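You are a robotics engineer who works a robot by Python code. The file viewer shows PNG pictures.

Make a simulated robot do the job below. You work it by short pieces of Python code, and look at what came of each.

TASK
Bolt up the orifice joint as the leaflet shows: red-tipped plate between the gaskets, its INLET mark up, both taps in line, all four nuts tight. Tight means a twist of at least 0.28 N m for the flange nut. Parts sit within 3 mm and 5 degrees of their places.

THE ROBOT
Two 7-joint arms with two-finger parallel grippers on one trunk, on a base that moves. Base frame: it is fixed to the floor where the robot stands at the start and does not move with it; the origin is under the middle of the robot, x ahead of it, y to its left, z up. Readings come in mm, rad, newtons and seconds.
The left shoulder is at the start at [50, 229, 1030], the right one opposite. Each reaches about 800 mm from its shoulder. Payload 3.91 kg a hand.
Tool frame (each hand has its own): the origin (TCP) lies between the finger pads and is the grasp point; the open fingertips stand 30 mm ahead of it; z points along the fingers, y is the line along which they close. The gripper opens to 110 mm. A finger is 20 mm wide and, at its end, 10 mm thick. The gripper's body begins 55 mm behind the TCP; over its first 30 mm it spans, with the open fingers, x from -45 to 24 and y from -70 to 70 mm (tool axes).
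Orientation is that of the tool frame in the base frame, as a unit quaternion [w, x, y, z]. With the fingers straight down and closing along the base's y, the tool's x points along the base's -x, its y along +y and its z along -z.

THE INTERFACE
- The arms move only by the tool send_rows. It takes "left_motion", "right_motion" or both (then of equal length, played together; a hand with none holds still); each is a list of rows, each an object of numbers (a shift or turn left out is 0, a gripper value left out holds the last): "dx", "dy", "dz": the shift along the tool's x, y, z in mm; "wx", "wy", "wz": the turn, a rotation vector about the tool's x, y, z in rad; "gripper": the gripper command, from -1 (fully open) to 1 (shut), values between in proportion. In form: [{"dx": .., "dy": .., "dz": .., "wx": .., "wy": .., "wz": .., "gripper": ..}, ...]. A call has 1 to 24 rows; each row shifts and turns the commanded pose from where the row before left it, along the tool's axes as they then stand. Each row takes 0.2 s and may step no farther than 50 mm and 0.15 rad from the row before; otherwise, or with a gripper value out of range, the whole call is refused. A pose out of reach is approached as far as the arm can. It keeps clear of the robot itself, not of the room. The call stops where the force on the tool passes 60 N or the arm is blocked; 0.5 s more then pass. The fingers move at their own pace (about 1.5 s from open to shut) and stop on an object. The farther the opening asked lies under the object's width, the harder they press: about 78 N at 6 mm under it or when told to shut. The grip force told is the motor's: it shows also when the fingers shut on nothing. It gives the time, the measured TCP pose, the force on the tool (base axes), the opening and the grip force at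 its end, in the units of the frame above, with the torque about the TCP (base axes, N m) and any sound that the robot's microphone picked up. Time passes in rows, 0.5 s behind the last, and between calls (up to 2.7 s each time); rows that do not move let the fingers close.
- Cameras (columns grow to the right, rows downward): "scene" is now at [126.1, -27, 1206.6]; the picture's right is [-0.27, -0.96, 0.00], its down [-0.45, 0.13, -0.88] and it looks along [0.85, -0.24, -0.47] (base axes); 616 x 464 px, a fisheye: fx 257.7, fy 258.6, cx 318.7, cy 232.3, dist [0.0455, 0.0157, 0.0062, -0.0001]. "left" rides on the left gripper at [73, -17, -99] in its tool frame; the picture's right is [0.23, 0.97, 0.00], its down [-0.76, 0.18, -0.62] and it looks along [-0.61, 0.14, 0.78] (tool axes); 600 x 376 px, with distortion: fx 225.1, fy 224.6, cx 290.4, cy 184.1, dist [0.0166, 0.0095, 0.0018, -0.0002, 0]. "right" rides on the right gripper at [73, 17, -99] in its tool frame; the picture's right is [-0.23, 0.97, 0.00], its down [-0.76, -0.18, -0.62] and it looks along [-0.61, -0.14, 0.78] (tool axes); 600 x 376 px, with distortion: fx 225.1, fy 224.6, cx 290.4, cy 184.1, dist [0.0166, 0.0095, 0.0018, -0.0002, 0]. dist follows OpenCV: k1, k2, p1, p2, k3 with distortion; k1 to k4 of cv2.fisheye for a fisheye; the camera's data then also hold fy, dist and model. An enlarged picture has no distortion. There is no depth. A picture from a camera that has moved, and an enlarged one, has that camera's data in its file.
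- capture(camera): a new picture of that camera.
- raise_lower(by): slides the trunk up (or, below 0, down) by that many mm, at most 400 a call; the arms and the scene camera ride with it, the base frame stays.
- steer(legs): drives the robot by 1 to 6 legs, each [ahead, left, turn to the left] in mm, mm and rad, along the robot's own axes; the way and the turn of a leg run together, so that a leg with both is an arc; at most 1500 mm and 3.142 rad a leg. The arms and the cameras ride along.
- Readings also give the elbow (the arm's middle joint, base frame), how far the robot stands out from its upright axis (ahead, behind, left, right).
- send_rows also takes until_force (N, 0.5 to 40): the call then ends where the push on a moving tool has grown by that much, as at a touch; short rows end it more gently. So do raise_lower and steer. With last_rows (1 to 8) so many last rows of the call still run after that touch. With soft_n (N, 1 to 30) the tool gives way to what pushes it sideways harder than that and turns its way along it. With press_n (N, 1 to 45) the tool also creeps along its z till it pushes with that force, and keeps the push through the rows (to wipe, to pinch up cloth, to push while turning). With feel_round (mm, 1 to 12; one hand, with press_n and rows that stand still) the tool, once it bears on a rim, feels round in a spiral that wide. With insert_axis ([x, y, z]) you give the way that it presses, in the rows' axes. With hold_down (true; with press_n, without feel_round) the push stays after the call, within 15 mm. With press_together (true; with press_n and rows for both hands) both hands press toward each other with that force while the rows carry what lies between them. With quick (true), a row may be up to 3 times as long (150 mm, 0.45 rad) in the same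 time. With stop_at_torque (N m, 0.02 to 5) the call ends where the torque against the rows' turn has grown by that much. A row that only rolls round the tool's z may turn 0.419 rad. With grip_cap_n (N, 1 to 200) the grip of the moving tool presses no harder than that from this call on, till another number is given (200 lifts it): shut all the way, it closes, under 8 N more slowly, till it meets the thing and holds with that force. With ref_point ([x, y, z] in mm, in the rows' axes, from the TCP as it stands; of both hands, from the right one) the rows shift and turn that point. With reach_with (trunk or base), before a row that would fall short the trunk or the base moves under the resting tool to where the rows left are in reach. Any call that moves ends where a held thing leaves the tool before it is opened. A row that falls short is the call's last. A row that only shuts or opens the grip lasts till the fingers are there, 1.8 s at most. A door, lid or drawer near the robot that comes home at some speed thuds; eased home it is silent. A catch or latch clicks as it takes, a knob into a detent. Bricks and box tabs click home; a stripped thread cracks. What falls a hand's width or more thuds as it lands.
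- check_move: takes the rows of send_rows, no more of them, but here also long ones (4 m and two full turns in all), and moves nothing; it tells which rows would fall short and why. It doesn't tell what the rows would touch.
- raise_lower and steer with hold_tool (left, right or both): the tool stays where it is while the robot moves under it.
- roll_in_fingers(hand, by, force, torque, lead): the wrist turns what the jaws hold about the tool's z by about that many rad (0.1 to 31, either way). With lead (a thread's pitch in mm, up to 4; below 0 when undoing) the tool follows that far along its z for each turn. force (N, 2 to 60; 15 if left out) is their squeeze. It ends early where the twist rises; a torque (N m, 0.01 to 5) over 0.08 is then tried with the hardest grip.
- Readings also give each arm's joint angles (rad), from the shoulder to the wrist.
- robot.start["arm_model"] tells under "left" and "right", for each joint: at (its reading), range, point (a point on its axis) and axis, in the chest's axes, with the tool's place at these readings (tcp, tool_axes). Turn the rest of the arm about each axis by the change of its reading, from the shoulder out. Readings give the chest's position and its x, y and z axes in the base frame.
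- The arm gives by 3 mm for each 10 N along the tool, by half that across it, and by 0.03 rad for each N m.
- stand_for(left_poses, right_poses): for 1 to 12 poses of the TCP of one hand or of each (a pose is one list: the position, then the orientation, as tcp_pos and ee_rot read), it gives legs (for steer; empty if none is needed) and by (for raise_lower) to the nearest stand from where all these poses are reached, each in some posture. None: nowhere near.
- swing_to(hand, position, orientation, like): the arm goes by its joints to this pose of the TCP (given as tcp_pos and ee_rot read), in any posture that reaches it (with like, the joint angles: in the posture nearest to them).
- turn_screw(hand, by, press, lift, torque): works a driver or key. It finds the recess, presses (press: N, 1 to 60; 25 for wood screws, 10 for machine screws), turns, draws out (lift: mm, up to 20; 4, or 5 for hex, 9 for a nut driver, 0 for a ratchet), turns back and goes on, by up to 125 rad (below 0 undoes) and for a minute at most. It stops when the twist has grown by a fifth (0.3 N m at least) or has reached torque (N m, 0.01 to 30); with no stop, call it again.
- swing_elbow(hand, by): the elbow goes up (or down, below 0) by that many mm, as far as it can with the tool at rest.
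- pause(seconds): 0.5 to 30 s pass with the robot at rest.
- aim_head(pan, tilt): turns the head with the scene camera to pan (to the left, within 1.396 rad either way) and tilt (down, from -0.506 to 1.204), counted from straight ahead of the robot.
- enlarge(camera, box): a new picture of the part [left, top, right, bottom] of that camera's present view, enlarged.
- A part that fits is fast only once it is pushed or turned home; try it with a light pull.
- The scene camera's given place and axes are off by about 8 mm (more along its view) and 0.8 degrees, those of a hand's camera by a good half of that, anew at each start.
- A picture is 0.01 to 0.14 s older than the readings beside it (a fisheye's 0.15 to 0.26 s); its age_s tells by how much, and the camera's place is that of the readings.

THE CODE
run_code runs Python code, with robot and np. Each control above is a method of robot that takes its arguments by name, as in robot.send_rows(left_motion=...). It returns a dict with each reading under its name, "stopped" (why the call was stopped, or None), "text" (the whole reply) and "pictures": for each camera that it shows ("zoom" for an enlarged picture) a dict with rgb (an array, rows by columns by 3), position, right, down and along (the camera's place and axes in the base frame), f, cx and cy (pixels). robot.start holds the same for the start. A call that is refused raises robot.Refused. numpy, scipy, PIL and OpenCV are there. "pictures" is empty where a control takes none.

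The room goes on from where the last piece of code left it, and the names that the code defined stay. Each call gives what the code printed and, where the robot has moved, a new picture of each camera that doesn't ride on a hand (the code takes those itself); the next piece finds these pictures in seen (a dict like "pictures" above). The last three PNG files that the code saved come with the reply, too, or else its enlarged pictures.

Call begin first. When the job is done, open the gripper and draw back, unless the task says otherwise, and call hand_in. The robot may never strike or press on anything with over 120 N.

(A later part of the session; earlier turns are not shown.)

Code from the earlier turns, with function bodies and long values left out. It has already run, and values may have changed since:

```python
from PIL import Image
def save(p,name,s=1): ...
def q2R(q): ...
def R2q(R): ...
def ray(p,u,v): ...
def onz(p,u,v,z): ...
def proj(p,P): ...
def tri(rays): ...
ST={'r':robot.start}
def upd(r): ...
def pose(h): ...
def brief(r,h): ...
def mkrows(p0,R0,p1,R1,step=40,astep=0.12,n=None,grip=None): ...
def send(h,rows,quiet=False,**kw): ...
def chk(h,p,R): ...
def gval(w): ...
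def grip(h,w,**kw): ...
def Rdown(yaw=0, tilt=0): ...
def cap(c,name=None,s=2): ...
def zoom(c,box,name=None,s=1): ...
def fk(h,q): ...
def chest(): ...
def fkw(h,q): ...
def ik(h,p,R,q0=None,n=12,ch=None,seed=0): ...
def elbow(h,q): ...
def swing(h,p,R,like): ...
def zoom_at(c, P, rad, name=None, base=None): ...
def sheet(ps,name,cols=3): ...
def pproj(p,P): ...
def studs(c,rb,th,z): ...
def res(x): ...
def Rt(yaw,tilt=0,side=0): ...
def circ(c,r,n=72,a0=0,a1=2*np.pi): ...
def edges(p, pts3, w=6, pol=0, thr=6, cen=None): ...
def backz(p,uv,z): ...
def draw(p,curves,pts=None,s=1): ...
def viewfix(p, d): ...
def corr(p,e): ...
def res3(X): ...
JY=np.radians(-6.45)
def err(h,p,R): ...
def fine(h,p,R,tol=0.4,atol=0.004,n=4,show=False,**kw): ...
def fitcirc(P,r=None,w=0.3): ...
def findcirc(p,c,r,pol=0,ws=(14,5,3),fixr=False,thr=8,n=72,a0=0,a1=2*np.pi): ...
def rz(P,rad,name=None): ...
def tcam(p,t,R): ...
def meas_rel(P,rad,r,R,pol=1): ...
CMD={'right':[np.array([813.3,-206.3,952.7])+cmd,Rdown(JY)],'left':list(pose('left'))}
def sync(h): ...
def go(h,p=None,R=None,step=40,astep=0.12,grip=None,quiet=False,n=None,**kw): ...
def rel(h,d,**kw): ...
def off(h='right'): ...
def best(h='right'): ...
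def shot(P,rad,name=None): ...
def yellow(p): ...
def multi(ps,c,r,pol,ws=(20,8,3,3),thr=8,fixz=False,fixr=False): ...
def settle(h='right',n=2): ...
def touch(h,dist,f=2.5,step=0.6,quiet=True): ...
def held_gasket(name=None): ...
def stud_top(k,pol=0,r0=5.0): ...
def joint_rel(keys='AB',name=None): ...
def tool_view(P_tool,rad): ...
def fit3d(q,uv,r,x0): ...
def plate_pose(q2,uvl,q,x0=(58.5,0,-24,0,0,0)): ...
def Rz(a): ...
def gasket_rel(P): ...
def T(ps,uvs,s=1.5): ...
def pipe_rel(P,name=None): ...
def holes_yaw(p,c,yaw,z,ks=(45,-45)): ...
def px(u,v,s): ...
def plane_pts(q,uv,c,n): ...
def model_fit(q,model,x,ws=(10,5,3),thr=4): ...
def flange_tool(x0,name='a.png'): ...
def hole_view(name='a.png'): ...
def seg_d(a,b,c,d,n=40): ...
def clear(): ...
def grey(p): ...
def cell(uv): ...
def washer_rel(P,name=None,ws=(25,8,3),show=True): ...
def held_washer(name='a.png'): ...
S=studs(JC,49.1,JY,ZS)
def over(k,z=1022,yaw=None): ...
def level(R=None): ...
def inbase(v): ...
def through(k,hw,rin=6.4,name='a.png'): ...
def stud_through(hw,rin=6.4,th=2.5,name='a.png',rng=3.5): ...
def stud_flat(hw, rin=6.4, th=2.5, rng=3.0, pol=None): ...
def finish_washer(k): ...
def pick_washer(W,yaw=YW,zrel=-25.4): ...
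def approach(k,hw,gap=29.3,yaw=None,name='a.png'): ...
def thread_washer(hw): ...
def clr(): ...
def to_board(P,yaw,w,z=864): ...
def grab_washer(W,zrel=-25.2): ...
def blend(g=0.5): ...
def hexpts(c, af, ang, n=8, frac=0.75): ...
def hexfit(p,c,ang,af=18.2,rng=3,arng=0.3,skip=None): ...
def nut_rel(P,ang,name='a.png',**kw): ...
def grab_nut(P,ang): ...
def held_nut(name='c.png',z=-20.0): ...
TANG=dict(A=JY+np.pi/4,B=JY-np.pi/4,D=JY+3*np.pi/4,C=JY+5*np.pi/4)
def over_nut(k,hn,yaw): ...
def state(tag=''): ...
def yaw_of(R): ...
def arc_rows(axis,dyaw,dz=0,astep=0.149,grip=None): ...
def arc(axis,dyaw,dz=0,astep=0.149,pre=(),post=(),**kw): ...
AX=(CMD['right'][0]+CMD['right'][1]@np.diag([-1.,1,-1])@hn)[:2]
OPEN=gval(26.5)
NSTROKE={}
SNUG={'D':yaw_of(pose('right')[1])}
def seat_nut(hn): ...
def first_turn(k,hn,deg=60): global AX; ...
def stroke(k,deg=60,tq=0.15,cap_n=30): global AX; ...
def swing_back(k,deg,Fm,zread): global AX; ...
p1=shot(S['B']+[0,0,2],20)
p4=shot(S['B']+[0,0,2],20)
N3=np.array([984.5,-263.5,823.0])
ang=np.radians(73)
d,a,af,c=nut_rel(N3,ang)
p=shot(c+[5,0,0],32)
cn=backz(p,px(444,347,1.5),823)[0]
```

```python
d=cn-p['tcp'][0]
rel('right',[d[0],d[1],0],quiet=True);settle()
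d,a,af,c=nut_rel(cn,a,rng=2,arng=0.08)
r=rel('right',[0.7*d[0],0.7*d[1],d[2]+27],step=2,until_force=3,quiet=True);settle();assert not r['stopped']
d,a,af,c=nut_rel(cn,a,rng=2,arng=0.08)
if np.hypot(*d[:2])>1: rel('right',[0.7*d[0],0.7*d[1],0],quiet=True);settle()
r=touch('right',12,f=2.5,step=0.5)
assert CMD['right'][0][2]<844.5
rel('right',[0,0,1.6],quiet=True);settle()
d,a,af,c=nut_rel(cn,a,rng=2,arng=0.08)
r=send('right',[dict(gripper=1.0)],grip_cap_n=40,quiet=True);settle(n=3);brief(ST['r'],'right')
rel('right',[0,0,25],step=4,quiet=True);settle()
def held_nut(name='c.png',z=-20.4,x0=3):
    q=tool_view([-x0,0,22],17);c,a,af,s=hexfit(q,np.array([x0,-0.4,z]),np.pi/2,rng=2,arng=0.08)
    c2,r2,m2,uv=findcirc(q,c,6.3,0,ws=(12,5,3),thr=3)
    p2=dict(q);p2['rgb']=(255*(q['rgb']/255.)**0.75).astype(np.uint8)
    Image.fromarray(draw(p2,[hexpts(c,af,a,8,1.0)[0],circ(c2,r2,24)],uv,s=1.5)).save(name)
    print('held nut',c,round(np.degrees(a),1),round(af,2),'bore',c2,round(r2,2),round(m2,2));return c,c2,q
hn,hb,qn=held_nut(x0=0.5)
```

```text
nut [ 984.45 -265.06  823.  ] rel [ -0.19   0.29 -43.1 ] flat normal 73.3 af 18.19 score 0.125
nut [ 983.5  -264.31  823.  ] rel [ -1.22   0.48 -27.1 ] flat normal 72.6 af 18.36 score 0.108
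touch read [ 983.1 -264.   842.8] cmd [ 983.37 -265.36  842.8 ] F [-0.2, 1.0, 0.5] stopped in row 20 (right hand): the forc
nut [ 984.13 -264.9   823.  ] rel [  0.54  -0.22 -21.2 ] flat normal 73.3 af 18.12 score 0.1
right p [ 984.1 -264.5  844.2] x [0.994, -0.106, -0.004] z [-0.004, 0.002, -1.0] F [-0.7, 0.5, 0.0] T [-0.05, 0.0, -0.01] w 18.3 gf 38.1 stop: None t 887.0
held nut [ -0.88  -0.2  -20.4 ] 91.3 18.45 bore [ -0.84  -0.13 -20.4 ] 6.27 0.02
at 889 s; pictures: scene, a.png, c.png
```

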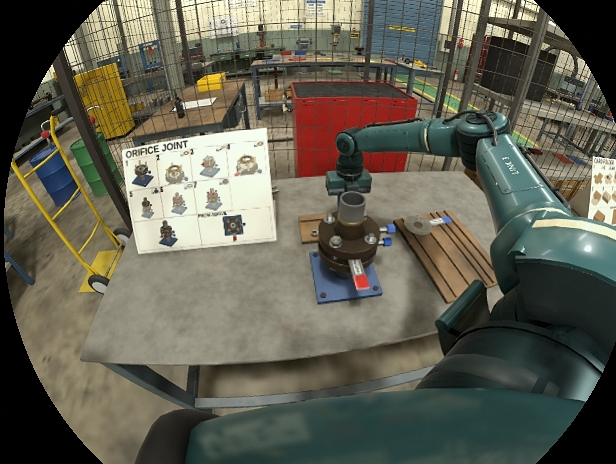

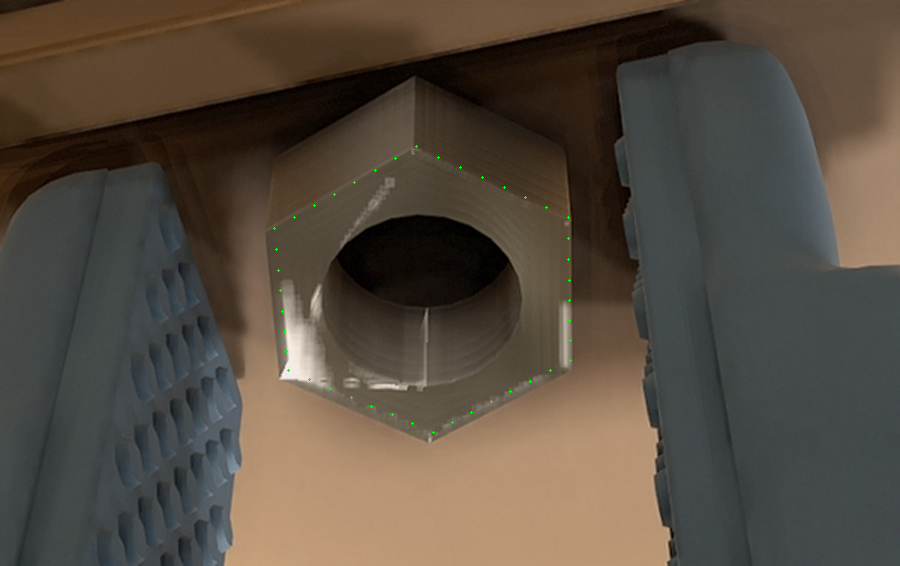

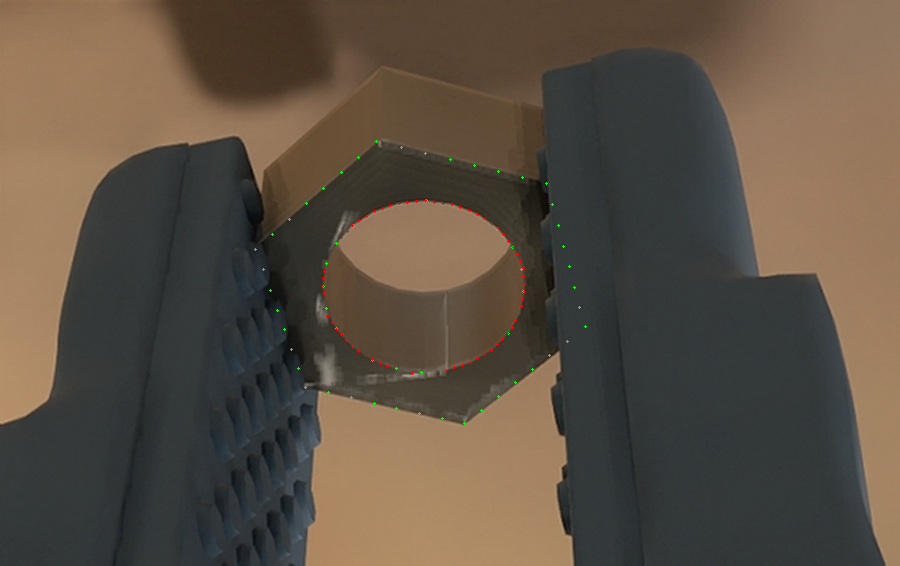

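```python
hn=backz(qn,pproj(qn,hb),-21.5)[0];print(hn)
over_nut('A',hn,TANG['A']+np.radians(25))
e=seat_nut(hn)
if e[2]>-6.5: print('caught',first_turn('A',hn,50))
```

```text
[ -0.18  -0.3  -21.5 ]
cmd-read [-0.94  0.11  1.05] [-4. -7. -8.]
q [2.374, 1.37, -2.175, 2.178, 1.799, -1.641, 0.023] elbow [634.3, -499.8, 1195.5] forearm axis to pipe 202.0
stud [ -1.11   0.39 -69.53] 4.93 0.03 e [-1.22  0.64]
stud [ -1.1    0.4  -69.53] 4.93 0.03 e [-1.21  0.64]
stud [  0.86   0.27 -69.92] 4.96 0.03 e [0.53 0.53]
cmd-read [-1.27 -0.06  1.82] [-3.  3. -5.]
None
stud minus part [  1.1   -0.4  -11.01] score 3.01 read [ 774.7 -234.9  993.1] F [0.1, -0.3, -1.4]
stud minus part [  1.2   -0.5  -11.01] score 2.86 read [ 774.7 -234.9  993.1] F [-0.6, 0.7, 0.0]
stud minus part [ -0.5   -0.4  -11.31] score 2.7 read [ 775.6 -235.   993.7] F [0.0, -0.4, -0.4]
NO touch read [ 775.6 -235.7  989.2] cmd [ 774.6  -235.42  989.33] F [-2.2, -0.1, -0.5] 
stud minus part [ 0.2   0.7  -6.26] score 3.13 read [ 775.6 -235.7  989.2] F [-2.2, -0.1, -0.5]
seat F [-2.53 -0.16  0.09] T [0.0, 0.05, -0.02] read [ 775.6 -235.7  989.2] cmd [ 774.6  -235.42  989.33] w 18.3
seat F [-2.05 -2.95  1.1 ] T [-0.02, 0.07, -0.01] read [ 774.8 -235.9  986.9] cmd [ 774.29 -235.42  988.33] w 18.3
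seat F [-1.06 -3.6   2.87] T [0.03, 0.14, 0.01] read [ 774.8 -235.9  986.9] cmd [ 774.05 -235.77  987.33] w 18.3
seat F [-0.65 -1.78  6.69] T [-0.03, 0.12, -0.03] read [ 774.8 -235.9  986.9] cmd [ 774.05 -236.21  986.33] w 18.3
stud minus part [-0.2  -0.4  -3.61] score 3.48 read [ 774.8 -235.9  986.9] F [-0.7, -1.7, 6.6]
[ 774.3  -236.54] [ 774.84 -236.5   961.5 ]
turned F [-0.53 -1.39  4.39] T [-0.01, 0.04, 0.01] read [ 775.  -236.   986.7] cmd [ 774.39 -236.13  986.04] w 18.3
pull F [ 1.18 -3.66  2.84] T [0.01, -0.01, -0.01] read [ 774.9 -236.   986.7] cmd [ 774.39 -236.13  987.04] w 18.3
pull F [ 0.23 -0.39  0.21] T [0.0, -0.01, -0.01] read [ 775.  -236.   986.7] cmd [ 774.39 -236.49  988.04] w 18.3
pull F [ 2.57 -0.56 -2.53] T [0.05, -0.04, 0.02] read [ 774.9 -236.   986.7] cmd [ 774.39 -236.49  989.04] w 18.3
 F [ 2.4  -0.66  0.  ] T [-0.02, 0.01, -0.01] read [ 774.9 -236.   986.7] cmd [ 774.39 -236.49  987.9 ] w 18.3
caught True
at 920 s; pictures: scene, a.png, b.png
```

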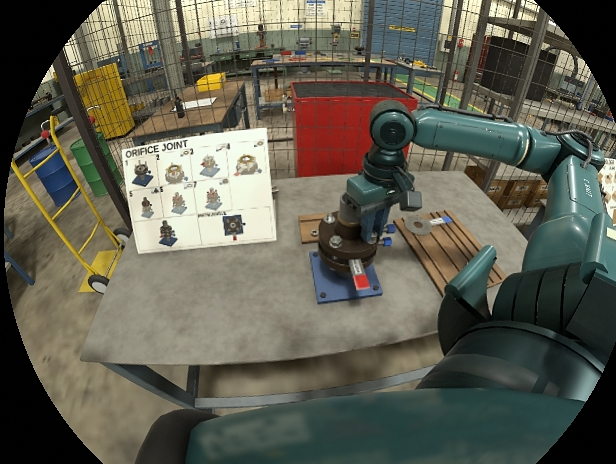

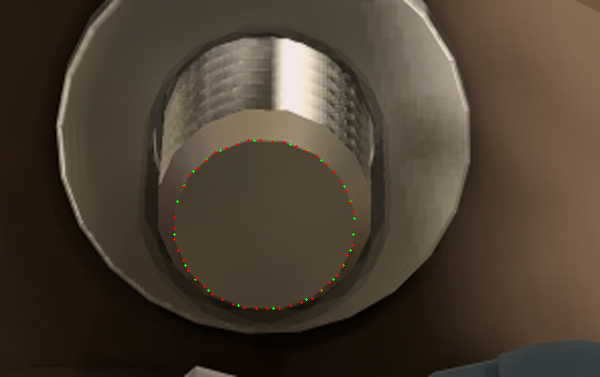

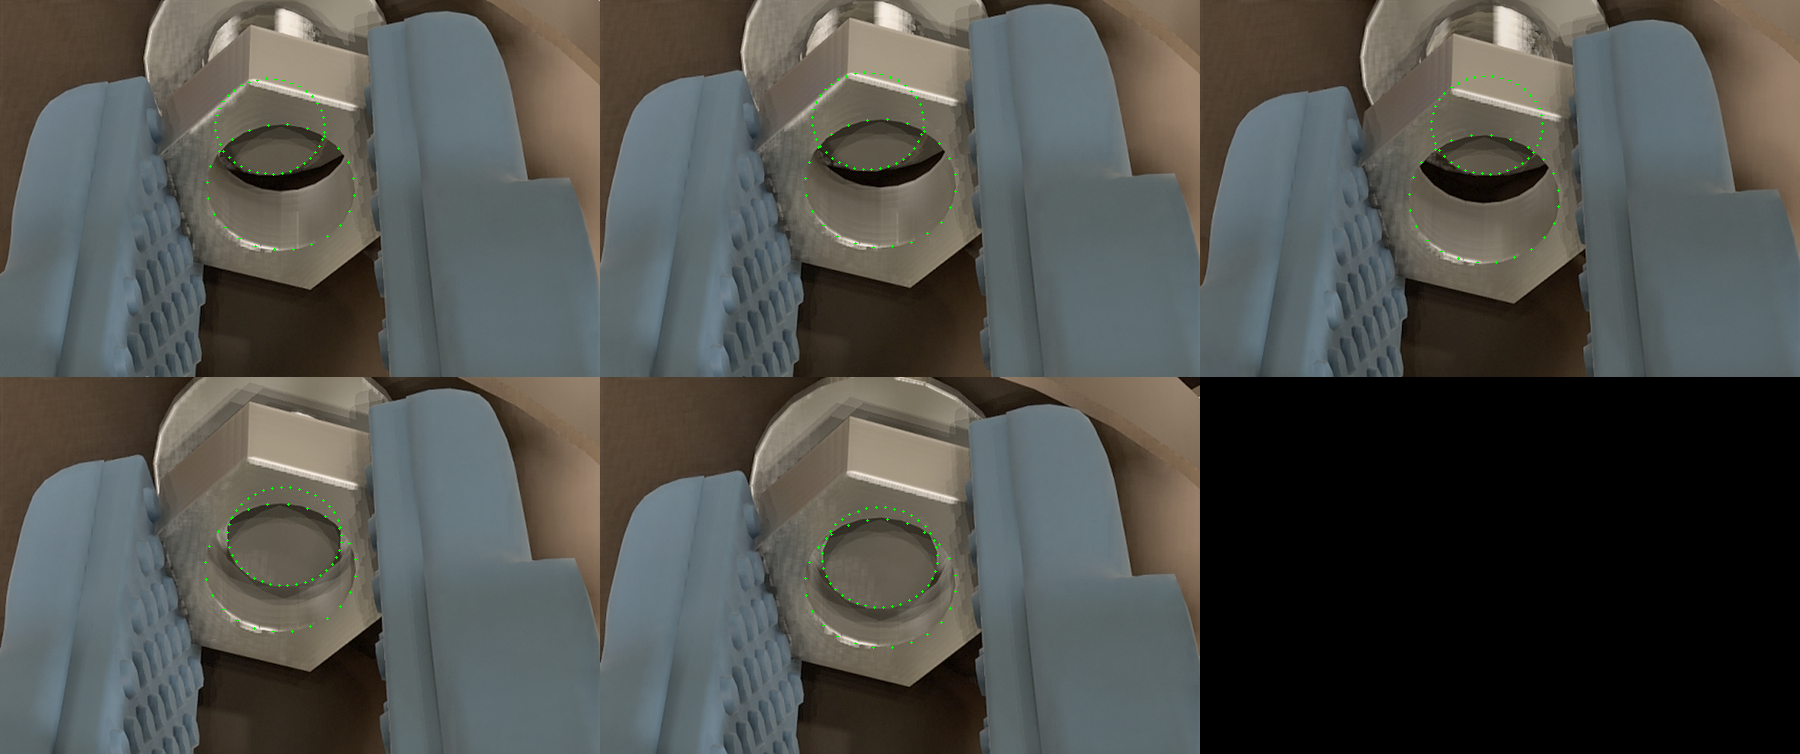

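```python
OFF=3.3
def reaim(k,yaw,z=None):
    global AX
    send('right',[dict(gripper=OPEN)],quiet=True);blend(0.4)
    p0,R0=CMD['right'];dy=(yaw-yaw_of(R0)+np.pi)%(2*np.pi)-np.pi;R=R0@Rz(-dy)
    zt=max(983.3,987.0-0.29*NSTROKE[k]) if z is None else z
    p=np.r_[AX+OFF*R[:2,0]+0.35*R[:2,1],zt]
    r=go('right',p,R,astep=0.149,quiet=True);assert not r['stopped'] and 'out of reach' not in r['text']
    blend(0.25)
def stroke(k,y0,deg=60,tq=0.15,cap_n=30):
    reaim(k,y0)
    r=send('right',[dict(gripper=1.0)],grip_cap_n=cap_n,quiet=True)
    w0=r['right_width'];F0=np.array(r['right_wrist_force']);z0=r['right_tcp_pos'][2]
    ax=CMD['right'][0][:2]-OFF*CMD['right'][1][:2,0]-0.35*CMD['right'][1][:2,1]
    r=arc(ax,-np.radians(deg),0,stop_at_torque=tq)
    F=np.array(r['right_wrist_force']);NSTROKE[k]=NSTROKE.get(k,0)+1
    print(k,NSTROKE[k],'w',w0,r['right_width'],'F0',F0,'F',F,'T',r['right_wrist_torque'],'z',z0,r['right_tcp_pos'][2],'yaw',round(np.degrees(yaw_of(pose('right')[1])),1))
    return bool(r['stopped'])
AX=np.array([774.9,-236.2])
y0=TANG['A']+np.radians(30)
reaim('A',y0);p1=shot(S['A']+[0,0,2],20)
for i in range(28):
    if stroke('A',y0):break
state();p4=shot(S['A']+[0,0,2],20);sheet([p1,p4],'a.png',2)
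```

```text
A 2 w 18.2 18.3 F0 [ 0.   0.3 -0.1] F [1.9 0.3 3.7] T [-0.01, 0.03, 0.04] z 986.6 986.5 yaw 8.7
A 3 w 18.2 18.1 F0 [ 0.8  0.2 -0.1] F [-1.6 -1.8  0.1] T [-0.01, -0.03, 0.01] z 986.0 985.7 yaw 8.7
A 4 w 17.9 17.9 F0 [ 0.1 -0.8  0.2] F [-1.2 -2.   0.7] T [0.0, -0.01, 0.01] z 985.2 985.7 yaw 8.5
A 5 w 18.3 18.3 F0 [-3.1  0.5 -0.1] F [-5.  -4.3  0.7] T [-0.15, 0.02, 0.04] z 985.0 985.1 yaw 8.6
A 6 w 18.3 18.3 F0 [-1.6  0.2 -1.2] F [-1.3 -2.3 -0.1] T [-0.03, 0.16, -0.01] z 986.0 984.8 yaw 8.7
A 7 w 18.1 18.1 F0 [0.5 0.  0.2] F [-3.6  1.1  0.7] T [-0.03, 0.03, -0.01] z 985.5 985.9 yaw 8.5
A 8 w 18.6 18.3 F0 [1.2 0.1 0.2] F [-0.7 -2.3  0. ] T [-0.02, 0.0, 0.01] z 985.9 984.5 yaw 8.9
A 9 w 18.2 18.3 F0 [-2.3  0.   0.9] F [-2.3 -1.9 -0.7] T [-0.02, 0.03, 0.01] z 984.7 984.0 yaw 8.8
A 10 w 18.1 18.1 F0 [0.  0.1 0.1] F [-3.1  1.6  0.2] T [-0.06, -0.02, 0.06] z 985.3 984.5 yaw 8.8
A 11 w 18.4 18.4 F0 [ 0.  -0.3 -0.6] F [-1.9  1.2  0.3] T [-0.13, 0.03, -0.01] z 983.8 983.7 yaw 8.7
A 12 w 18.2 17.9 F0 [ 0.2 -0.3  0.5] F [ 2.4 -1.3  0.5] T [-0.01, -0.01, 0.05] z 982.9 982.8 yaw 8.8
A 13 w 18.1 18.1 F0 [ 0.9 -0.3  0.2] F [-3.3 -1.4 -0.2] T [-0.01, 0.02, 0.02] z 983.0 983.3 yaw 8.7
A 14 w 18.3 18.3 F0 [-0.4  0.9  0.4] F [-1.3 -2.3 -1.3] T [0.02, 0.04, -0.02] z 983.7 984.6 yaw 8.8
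A 15 w 18.2 18.2 F0 [ 0.4 -0.5  0.9] F [ 0.6 -2.2 -0.2] T [-0.01, -0.02, -0.03] z 983.0 981.6 yaw 8.6
A 16 w 18.4 18.1 F0 [0.  0.4 0.4] F [-2.4 -1.4 -0.3] T [-0.01, 0.0, 0.01] z 982.9 982.3 yaw 8.5
A 17 w 18.5 18.0 F0 [-1.9  0.2 -0.1] F [-3.  -2.1  0.8] T [-0.19, 0.05, 0.03] z 983.2 983.3 yaw 8.6
A 18 w 18.3 18.3 F0 [ 0.2 -0.6 -0.3] F [-0.2  1.6  0.3] T [-0.02, 0.0, 0.03] z 983.4 983.6 yaw 9.1
A 19 w 18.4 18.2 F0 [-1.   1.3  0.3] F [-4.2 -1.9  0.9] T [0.0, 0.03, 0.04] z 983.0 984.0 yaw 8.4
A 20 w 18.1 18.1 F0 [-1.7  0.5  0.1] F [-1.6  1.4  0.2] T [0.06, 0.01, 0.05] z 984.6 983.3 yaw 8.8
A 21 w 18.2 18.2 F0 [-0.1  0.   0. ] F [ 0.7 -2.2  0.5] T [-0.04, -0.01, -0.03] z 983.0 982.7 yaw 8.8
A 22 w 18.2 18.6 F0 [-1.   0.1 -0.3] F [-0.7  0.7  0.1] T [-0.02, -0.02, 0.04] z 981.5 983.2 yaw 8.7
ARC STOP: stopped in row 8 (right hand): the torque grew by the amount asked; the commanded pose is now the measured one []
A 23 w 18.3 18.3 F0 [0.3 0.2 0.6] F [ 0.1 -0.3  0.2] T [0.04, 0.0, -0.08] z 983.5 983.0 yaw 14.3
 F [ 0.11 -0.31  0.14] T [-0.02, 0.02, 0.0] read [ 772.5 -237.   983. ] cmd [ 772.5 -237.   983. ] w 18.3
at 1046 s; pictures: scene, a.png
```

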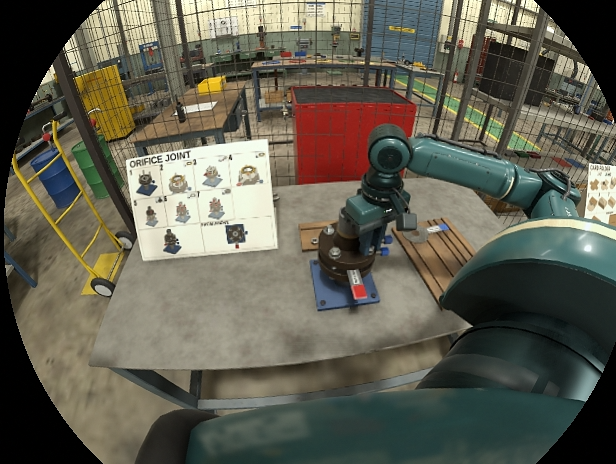

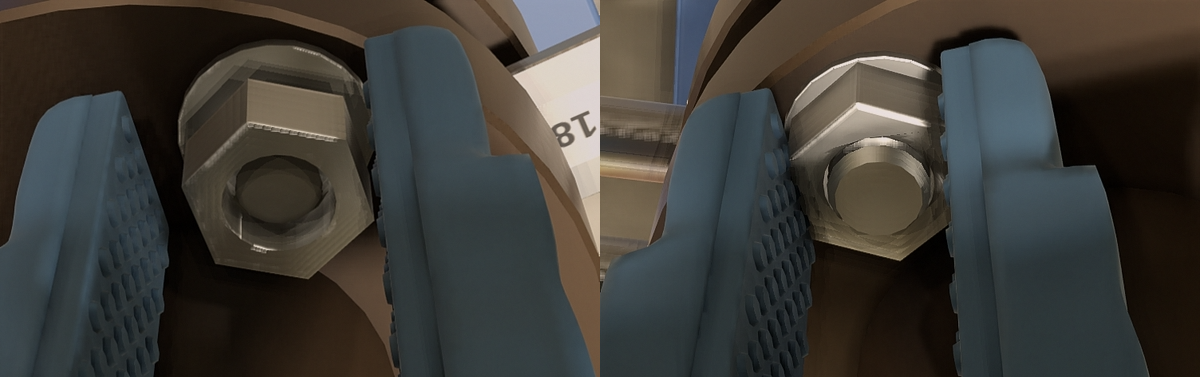

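```python
SNUG['A']=yaw_of(pose('right')[1])
send('right',[dict(gripper=OPEN)],quiet=True)
rel('right',[0,0,40],step=10,quiet=True)
go('right',[775,-237,1085],Rdown(JY+np.pi/4),quiet=True)
go('right',[880,-220,1090],Rdown(JY+np.radians(120)),step=35,astep=0.14,quiet=True)
N4=np.array([955.0,-167.0,823.0])
go('right',[975,-167,1085],Rdown(np.radians(202)),step=35,astep=0.14,grip=gval(29),quiet=True);clear()
go('right',[975,-167,950],step=30,quiet=True);clear()
r=upd(robot.swing_elbow(hand='right',by=float(1235-ST['r']['right_elbow'][2])));print(r['stopped']);off();clear()
go('right',[970,-167,900],step=15,quiet=True);clear()
go('right',[958,-166,868],step=8,quiet=True,until_force=5);settle(n=3);blend(0.4);level();off();clear()
d,a,af,c=nut_rel(N4,np.radians(127.4))
zoom('scene',[290,120,410,270],'b.png')
```

```text
q [1.686, 0.789, -1.368, 1.187, 1.543, -1.871, -2.758] elbow [754.9, -350.0, 1189.9] forearm axis to pipe 211.0
q [1.484, 0.841, -1.445, 1.272, 1.499, -1.616, -2.731] elbow [750.9, -366.0, 1129.6] forearm axis to pipe 135.0
None
cmd-read [-0.5 -1.6  0.6] [ 1. -4. -0.]
q [1.986, 0.716, -2.344, 1.272, 2.04, -1.229, -2.808] elbow [750.4, -340.4, 1232.3] forearm axis to pipe 171.0
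q [1.758, 0.791, -2.084, 1.283, 1.819, -1.253, -2.738] elbow [753.5, -354.7, 1178.7] forearm axis to pipe 129.0
cmd-read [ 0.   -1.74 -0.6 ] [ 1. -4. -0.]
q [1.703, 0.805, -2.093, 1.332, 1.777, -1.189, -2.695] elbow [756.3, -357.2, 1168.3] forearm axis to pipe 107.0
nut [ 955.96 -166.37  823.  ] rel [ -2.04  -2.4  -45.7 ] flat normal 128.6 af 18.25 score 0.151
at 1062 s; pictures: scene, a.png, b.png
```

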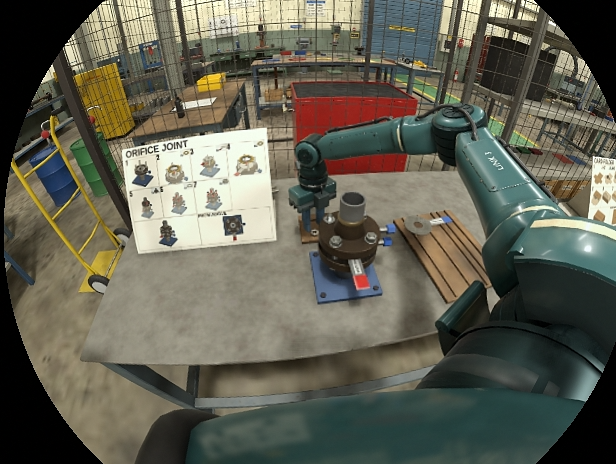

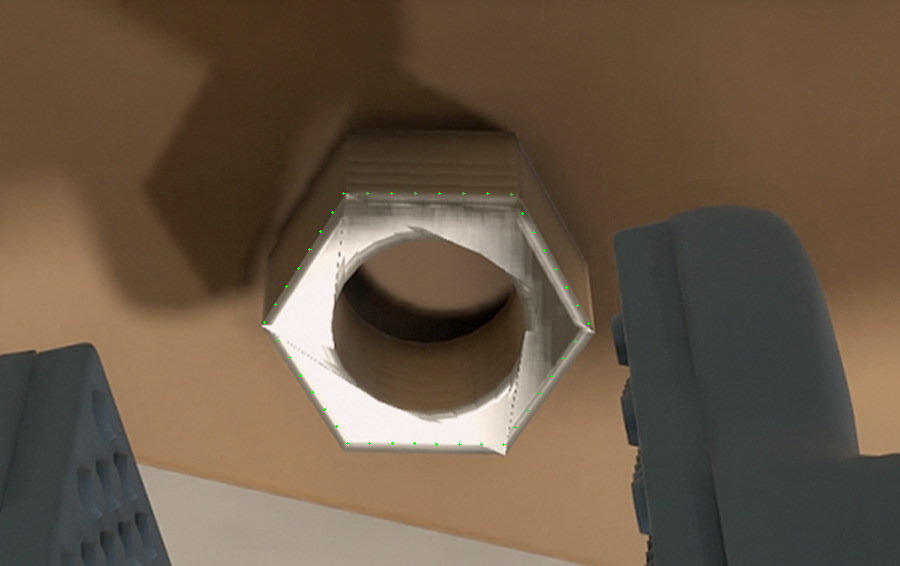

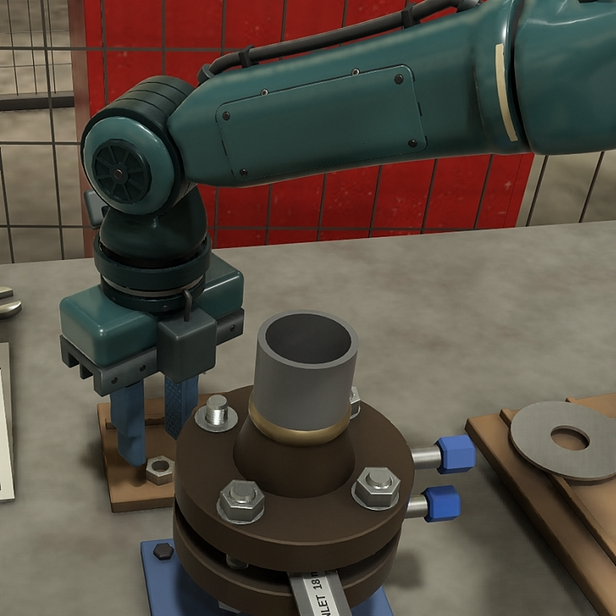

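```python
R=CMD['right'][1]@Rz(-np.radians(9));e=d+3.0*R[:,0]
go('right',CMD['right'][0]+[e[0],e[1],0],R,quiet=True);settle();clear()
d,a,af,c=nut_rel(c,a,rng=2,arng=0.08);e=d+3.0*R[:,0]
assert np.hypot(*e[:2])<2.5
r=rel('right',[0.7*e[0],0.7*e[1],d[2]+25],step=2,until_force=3,quiet=True);assert not r['stopped']
r=touch('right',10,f=2.5,step=0.5);clear()
rel('right',[0,0,1.6],quiet=True);settle()
d,a,af,c=nut_rel(c,a,rng=2,arng=0.08);e=d+3.0*R[:,0];print(e)
if np.hypot(*e[:2])>1.3: rel('right',[0.6*e[0],0.6*e[1],0],quiet=True);settle()
r=send('right',[dict(gripper=1.0)],grip_cap_n=40,quiet=True);settle(n=3);brief(ST['r'],'right')
rel('right',[0,0,25],step=4,quiet=True);settle()
hn,hb,qn=held_nut(x0=3)
```

```text
q [1.691, 0.81, -2.072, 1.328, 1.765, -1.197, -2.852] elbow [753.3, -357.4, 1165.4] forearm axis to pipe 105.0
nut [ 954.51 -167.6   823.  ] rel [ -2.81  -1.75 -45.5 ] flat normal 127.5 af 18.32 score 0.155
touch read [ 958.9 -167.   842.2] cmd [ 958.37 -165.84  842.2 ] F [0.4, 0.4, -0.3] stopped in row 15 (right hand): the forc
q [1.648, 0.785, -2.098, 1.292, 1.77, -1.141, -2.866] elbow [756.3, -351.3, 1156.2] forearm axis to pipe 94.0
nut [ 953.81 -167.03  823.  ] rel [ -3.62  -1.3  -20.6 ] flat normal 127.9 af 18.33 score 0.109
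[ -1.05   0.24 -20.6 ]
right p [ 956.5 -165.6  843.5] x [0.857, 0.514, -0.004] z [-0.003, -0.003, -1.0] F [-0.5, -0.3, 0.6] T [0.0, 0.02, -0.04] w 18.1 gf 37.5 stop: None t 1073.1
held nut [  3.53  -0.52 -20.4 ] 90.3 18.12 bore [  3.97  -0.4  -20.4 ] 6.48 0.05
at 1076 s; pictures: scene, a.png, c.png
```

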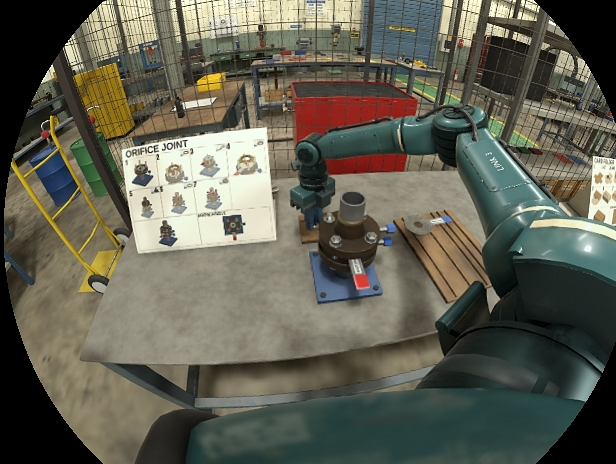

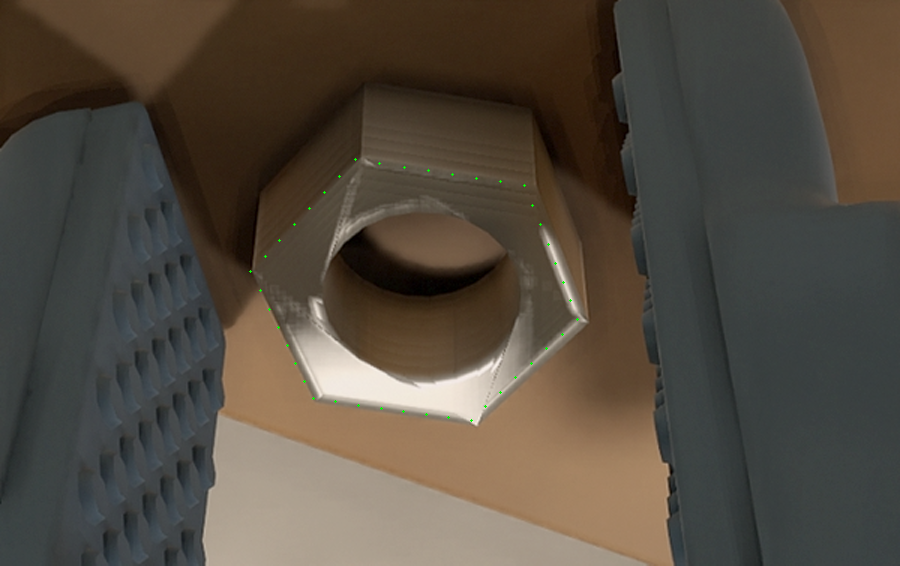

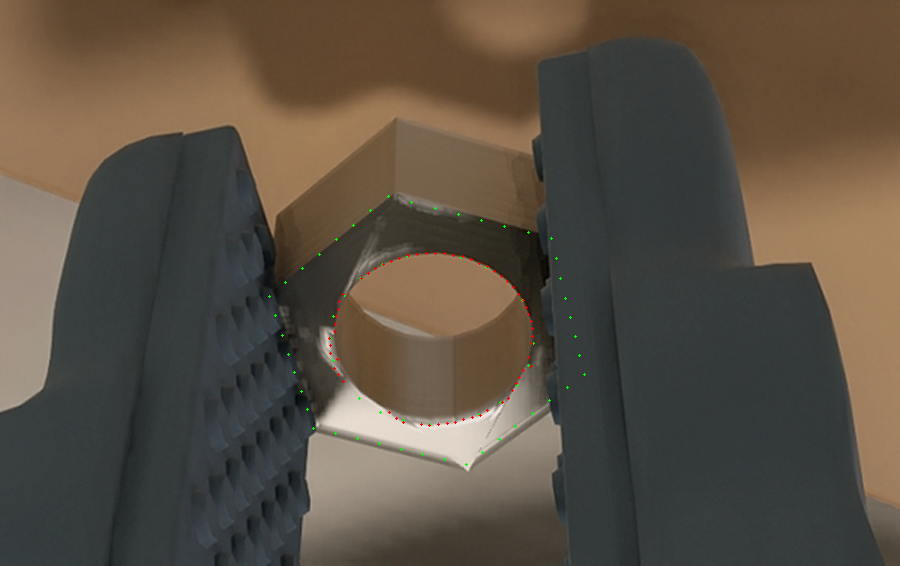

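```python
hn=np.array([3.85,-0.35,-20.4])
go('right',[975,-167,905],step=15,quiet=True)
go('right',[975,-167,1085],Rdown(np.radians(200)),step=30,quiet=True)
go('right',[856,-173,1085],step=30,quiet=True);clear()
dz=1130-ST['r']['right_elbow'][2]
r=upd(robot.swing_elbow(hand='right',by=float(dz)));print(r['stopped']);off();clear()
print([l for l in r['text'].split('\n') if 'allow' in l])
```

```text
q [2.224, 1.019, -1.997, 1.785, 1.922, -1.642, -2.421] elbow [693.5, -426.1, 1247.0] forearm axis to pipe 248.0
None
cmd-read [ 2.3  0.  -2.5] [ 0.  0. -7.]
q [1.557, 1.018, -1.14, 1.785, 1.66, -1.983, -2.342] elbow [725.8, -415.2, 1154.8] forearm axis to pipe 213.0
[]
at 1081 s; pictures: scene
```

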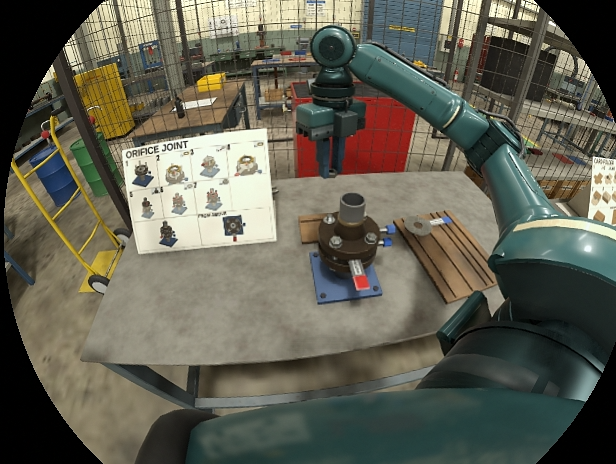

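```python
blend(0.5)
over_nut('C',hn,np.radians(233))
e=seat_nut(hn);clear()
if e[2]>-6.5: print('caught',first_turn('C',hn,47))
```

```text
cmd-read [-0.67  0.6   1.96] [ 3. -1.  0.]
q [1.58, 1.079, -1.349, 1.845, 1.637, -1.794, -2.923] elbow [716.2, -428.4, 1153.9] forearm axis to pipe 181.0
stud [ -3.4   -2.18 -68.68] 5.0 0.05 e [-0.78  0.73]
cmd-read [0.16 0.14 0.48] [ 3. -1.  0.]
None
stud minus part [ -0.9    0.2  -12.55] score 2.48 read [ 853.9 -172.4  994.2] F [-0.9, -0.3, 0.2]
stud minus part [ -0.9   0.1 -12.6] score 2.39 read [ 853.9 -172.3  994.3] F [-0.8, 0.2, 0.0]
stud minus part [  0.3    0.   -12.15] score 2.16 read [ 852.2 -170.5  993.4] F [0.1, -0.4, -1.1]
NO touch read [ 854.2 -172.1  989.4] cmd [ 853.16 -172.11  989.08] F [0.5, -0.2, -0.2] 
stud minus part [ 0.    0.   -7.35] score 3.25 read [ 854.2 -172.1  989.4] F [0.5, -0.2, -0.2]
touch read [ 853.1 -172.4  987.9] cmd [ 853.16 -172.11  987.9 ] F [1.4, 0.0, -2.4] stopped in row 4 (right hand): the force
stud minus part [-0.5  -0.4  -6.01] score 2.65 read [ 853.1 -172.4  987.9] F [1.4, 0.0, -2.4]
seat F [ 2.5   2.03 -2.8 ] T [0.01, -0.05, -0.01] read [ 853.1 -172.4  987.9] cmd [ 853.16 -172.11  987.9 ] w 18.1
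seat F [2.77 0.37 1.19] T [0.0, 0.0, 0.02] read [ 853.1 -172.3  987.9] cmd [ 853.46 -171.86  986.9 ] w 18.1
seat F [ 0.19 -0.49  4.14] T [-0.01, 0.0, -0.01] read [ 853.1 -172.3  987.9] cmd [ 853.79 -171.86  985.9 ] w 18.1
stud minus part [-0.4  -0.4  -5.01] score 3.7 read [ 853.1 -172.3  987.9] F [-0.2, -0.4, 4.7]
q [1.506, 1.096, -1.405, 1.871, 1.574, -1.686, -2.925] elbow [713.9, -433.5, 1142.8] forearm axis to pipe 148.0
[ 851.19 -174.73] [ 851.64 -175.3   961.5 ]
turned F [0.67 0.11 3.02] T [0.01, 0.0, 0.06] read [ 855.7 -174.   986.7] cmd [ 855.06 -174.67  985.61] w 18.1
pull F [ 0.55 -0.05  2.58] T [-0.01, 0.01, 0.04] read [ 855.7 -174.   986.7] cmd [ 855.06 -174.67  986.61] w 18.1
pull F [ 0.45 -0.26  0.48] T [0.0, 0.03, -0.01] read [ 855.7 -174.   986.8] cmd [ 855.06 -174.67  987.61] w 18.1
pull F [-0.81  0.33 -5.24] T [0.05, -0.04, 0.0] read [ 855.8 -174.   986.8] cmd [ 855.06 -174.67  988.61] w 18.1
 F [-0.61  0.37 -0.5 ] T [-0.04, 0.02, -0.03] read [ 855.7 -174.   986.8] cmd [ 855.06 -174.67  986.25] w 18.1
caught True
at 1103 s; pictures: scene, a.png, b.png
```

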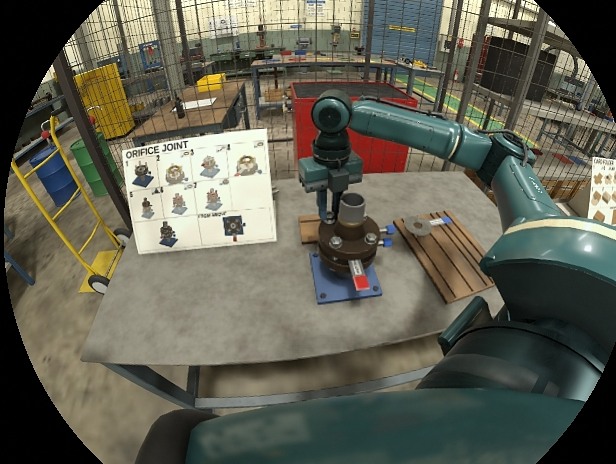

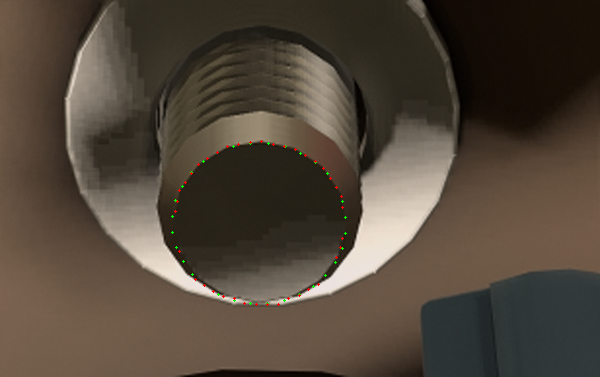

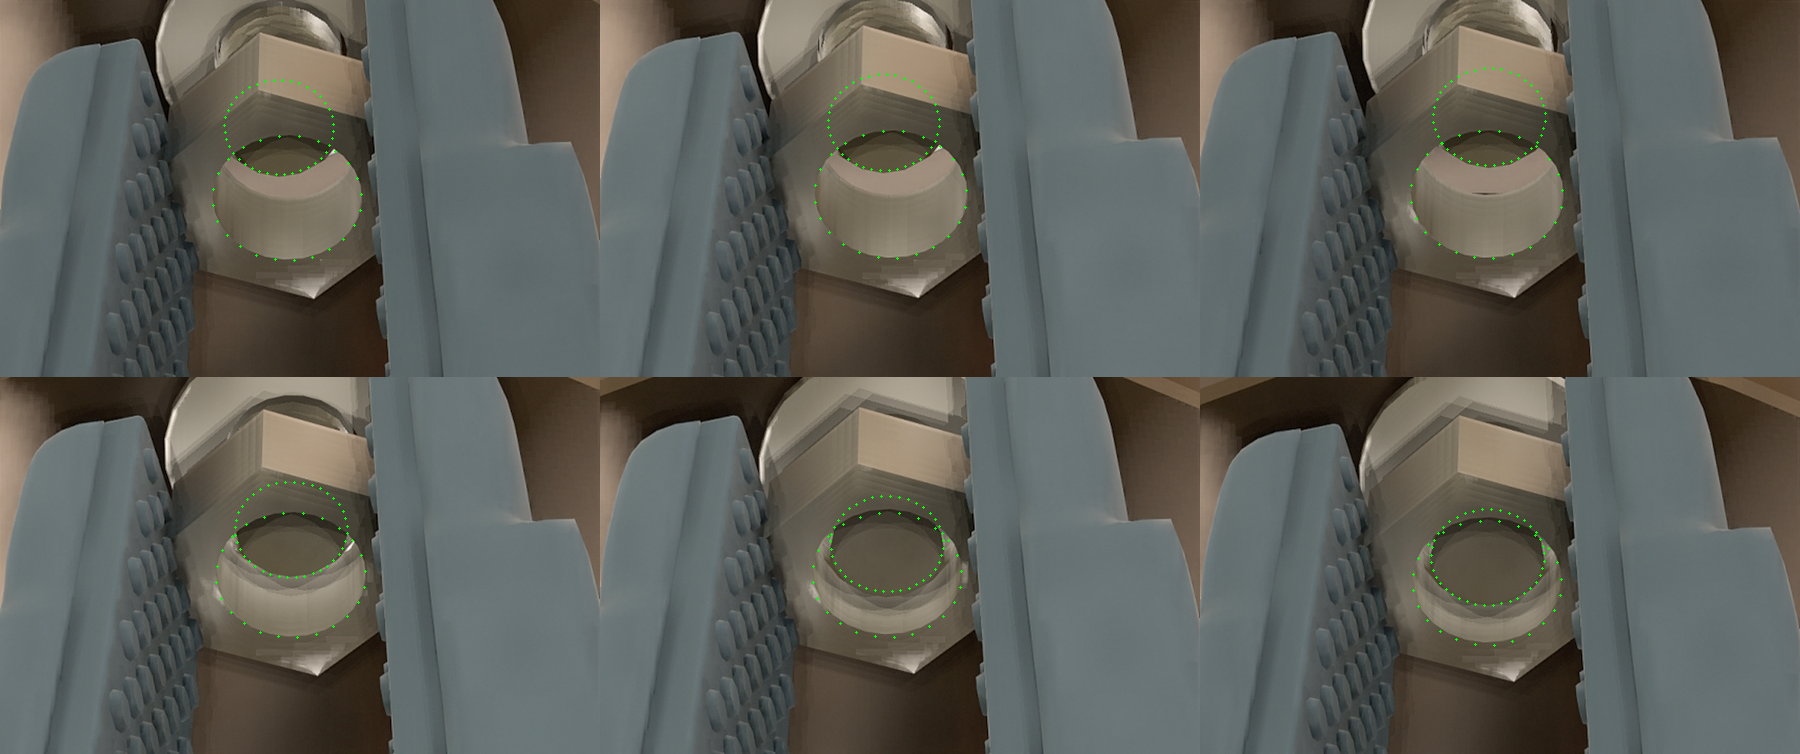

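```python
AX=np.array([851.6,-174.6])
y0=np.radians(233)
reaim('C',y0);p1=shot(S['C']+[0,0,2],20)
for i in range(30):
    if stroke('C',y0,deg=47):break
    assert clr()>100
state();clear();p4=shot(S['C']+[0,0,2],20);sheet([p1,p4],'a.png',2)
```

```text
C 2 w 18.2 18.2 F0 [ 2.3  0.1 -0.1] F [ 3.9 -2.5  0.8] T [0.01, -0.03, 0.04] z 987.1 986.5 yaw -174.0
C 3 w 18.8 18.1 F0 [ 0.4  0.1 -0.2] F [ 2.7 -3.9  0.8] T [-0.02, 0.04, 0.03] z 986.2 985.8 yaw -174.2
C 4 w 18.2 18.4 F0 [ 0.6 -0.7 -0.3] F [-1.2 -1.6 -2. ] T [0.05, -0.08, -0.01] z 986.0 983.8 yaw -174.0
C 5 w 18.5 18.0 F0 [-2.6  1.4 -0.5] F [-0.8  3.3  0.6] T [0.05, -0.03, 0.02] z 986.0 985.1 yaw -174.0
C 6 w 18.4 17.9 F0 [-0.8  0.1 -0.4] F [3.6 1.3 0.5] T [0.06, -0.03, 0.03] z 986.2 985.9 yaw -173.9
C 7 w 18.0 18.0 F0 [-1.5 -2.6  0.8] F [-0.7 -2.   0.5] T [-0.04, 0.02, 0.01] z 986.0 986.3 yaw -173.7
C 8 w 18.1 18.2 F0 [-3.4  1.1  0. ] F [ 2.6  1.1 -0.6] T [0.03, -0.02, -0.03] z 985.5 985.5 yaw -174.2
C 9 w 18.4 18.4 F0 [-0.7  0.3 -0.2] F [ 3.6  0.5 -0.4] T [0.01, -0.03, 0.03] z 985.5 983.7 yaw -174.2
C 10 w 18.3 18.5 F0 [-0.6  0.9 -0.1] F [ 3.  -2.3  0.8] T [0.0, 0.02, 0.02] z 985.1 984.2 yaw -174.2
C 11 w 18.3 18.2 F0 [-2.7  0.1  0.3] F [-4.2 -0.1  0.3] T [-0.02, -0.04, 0.02] z 983.5 984.8 yaw -173.9
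C 12 w 18.1 18.1 F0 [-2.9  3.7 -0.4] F [-0.9 -0.2  0.5] T [0.03, -0.01, 0.02] z 986.3 983.8 yaw -173.9
C 13 w 18.4 18.0 F0 [-0.2  1.3  0.9] F [ 0.2 -0.7  0.2] T [-0.01, -0.04, 0.0] z 983.2 984.4 yaw -173.8
C 14 w 18.5 18.0 F0 [ 0.4 -0.2 -0.1] F [1.8 0.6 2.4] T [-0.01, 0.04, 0.01] z 983.5 984.4 yaw -174.2
C 15 w 18.0 18.0 F0 [ 2.7 -0.3 -0.5] F [ 0.1 -0.9  0.8] T [-0.01, -0.01, 0.0] z 983.7 983.7 yaw -173.8
C 16 w 18.4 18.3 F0 [ 0.  -0.1  0.6] F [ 1.2 -0.4  3.4] T [-0.02, 0.05, 0.04] z 982.9 983.0 yaw -174.2
C 17 w 18.4 18.1 F0 [-1.6  2.6 -0.2] F [-0.7  0.4 -1.1] T [0.0, 0.01, 0.0] z 983.4 983.1 yaw -173.9
C 18 w 18.3 18.3 F0 [-0.3  0.  -0.3] F [0.4 1.8 3.2] T [0.02, 0.04, 0.04] z 983.7 984.6 yaw -174.3
C 19 w 18.4 18.2 F0 [-0.6 -0.4  0.3] F [ 0.3 -1.4  0.4] T [-0.01, -0.01, 0.02] z 984.2 984.5 yaw -174.2
C 20 w 18.2 18.1 F0 [ 0.7  0.  -0.1] F [ 1.8 -0.7 -0.7] T [0.02, 0.03, 0.01] z 983.3 983.2 yaw -174.2
C 21 w 18.2 18.2 F0 [-0.9 -0.1  0.5] F [ 3.7 -1.3 -1.1] T [-0.03, -0.04, 0.03] z 982.4 984.0 yaw -174.2
C 22 w 18.2 18.3 F0 [ 2.6 -1.4 -0.4] F [ 2.7 -2.3  0.2] T [0.0, -0.08, 0.09] z 982.8 983.0 yaw -174.0
C 23 w 19.8 19.8 F0 [-0.4  0.3  0.2] F [1.4 1.8 0.9] T [-0.05, 0.01, 0.14] z 984.5 984.7 yaw -173.6
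ARC STOP: stopped in row 2 (right hand): the torque grew by the amount asked; the commanded pose is now the measured one []
C 24 w 21.1 20.7 F0 [ 0.6 -0.5  0.6] F [-0.6  0.3  0.9] T [0.03, -0.04, -0.04] z 982.9 982.2 yaw -130.8
 F [-0.16 -0.04  0.62] T [0.02, 0.02, -0.02] read [ 854.4 -173.   982.2] cmd [ 854.4 -173.   982.2] w 20.7
q [1.274, 1.08, -1.192, 1.878, 1.47, -1.721, -2.868] elbow [707.4, -435.8, 1131.5] forearm axis to pipe 142.0
at 1216 s; pictures: scene, a.png
```

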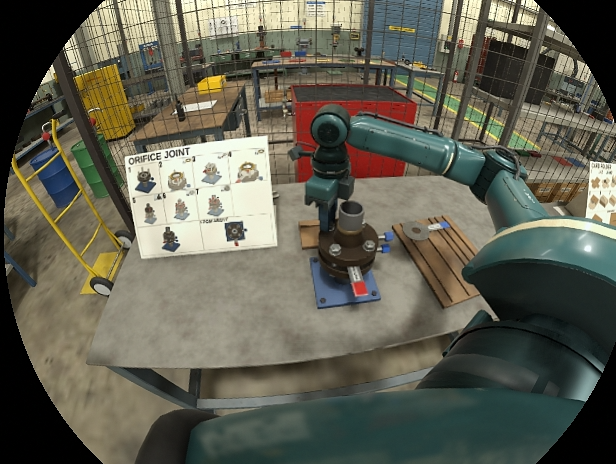

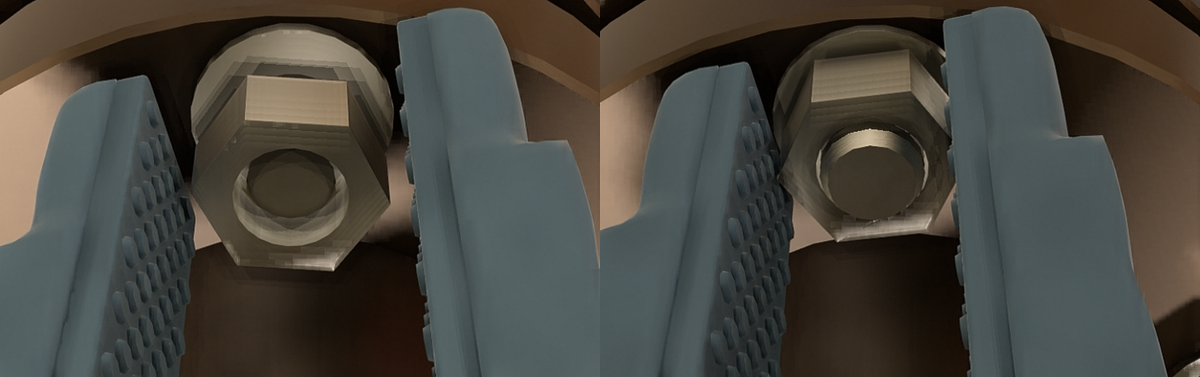

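```python
ZN=961.0
AXS=dict(A=np.array([774.9,-236.2]),B=np.array([782.5,-167.2]),C=np.array([851.6,-174.6]),D=np.array([844.0,-243.6]))
YMAX=dict(A=TANG['A']+0.55,B=TANG['B']+0.55,D=TANG['D']+0.55,C=np.radians(234))
YMIN={k:TANG[k]-0.58 for k in TANG}
def wrap(a,m): return (a+m/2)%m-m/2
def nut_angle(k,name='a.png'):
    P=np.r_[AXS[k],ZN];p=shot(P,17);c,a,af,s=hexfit(p,P,0.0,rng=2,arng=0.55)
    p2=dict(p);p2['rgb']=(255*(p['rgb']/255.)**0.7).astype(np.uint8)
    im=draw(p2,[hexpts(c,af,a,8,1.0)[0]],s=1)
    print(k,'nut',c,'rel',c-p['tcp'][0],'normal mod60',round(np.degrees(a)%60,1),'af',round(af,2),'score',round(s,3));return c,a,im,p
def torque_about(r,ax):
    t=np.array(r['right_tcp_pos']);F=np.array(r.get('right_mean force',r['right_wrist_force']));rv=np.r_[ax-t[:2],0]/1000
    return r['right_wrist_torque'][2]-np.cross(rv,F)[2]
def turn_to(k,target,step=0.05):
    ax=CMD['right'][0][:2]-OFF*CMD['right'][1][:2,0]-0.35*CMD['right'][1][:2,1];log=[]
    while True:
        y=TANG[k]+wrap(yaw_of(CMD['right'][1])-TANG[k],2*np.pi)
        if y-step<YMIN[k]: done=False;break
        r=arc(ax,-step,0,post=[dict(dx=0)]*2);assert not r['stopped']
        tq=torque_about(r,ax);yr=TANG[k]+wrap(yaw_of(pose('right')[1])-TANG[k],2*np.pi)
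        log.append((round(np.degrees(y-step),1),round(np.degrees(yr),1),round(float(tq),2),r['right_width']))
        if tq>=target: done=True;break
    print([tuple(float(v) for v in l) for l in log]);return done,log
def regrip(k,a,z=982.8):
    global AX
    AX=AXS[k];y=a+np.pi/2;y=YMAX[k]-((YMAX[k]+0.05-y)%(np.pi/3))+0.05
    if y<YMIN[k]+0.12: y=YMAX[k]
    y=min(y,YMAX[k]);print('start yaw',np.degrees(y))
    reaim(k,y,z)
    r=send('right',[dict(gripper=1.0)],grip_cap_n=200,quiet=True);r=settle(n=2);brief(r,'right')
send('right',[dict(gripper=OPEN)],quiet=True);settle()
c,a,im,p=nut_angle('C');Image.fromarray(im).save('a.png')
regrip('C',a)
done,log=turn_to('C',0.42)
p=shot(np.r_[AXS['C'],ZN],20,'b.png')
```

```text
C nut [ 852.65 -175.    961.  ] rel [ -1.8  -2.  -21.2] normal mod60 44.2 af 18.62 score 0.139
start yaw 194.16033569761146
right p [ 854.8 -174.   982.7] x [0.969, 0.248, 0.002] z [0.002, -0.002, -1.0] F [0.9, -2.4, 0.2] T [-0.01, 0.01, 0.03] w 17.9 gf 77.8 stop: None t 1220.8
[(191.3, 191.7, 0.11, 17.9), (188.4, 188.9, 0.09, 17.9), (185.6, 186.0, 0.14, 17.9)]
at 1223 s; pictures: scene, a.png, b.png
```

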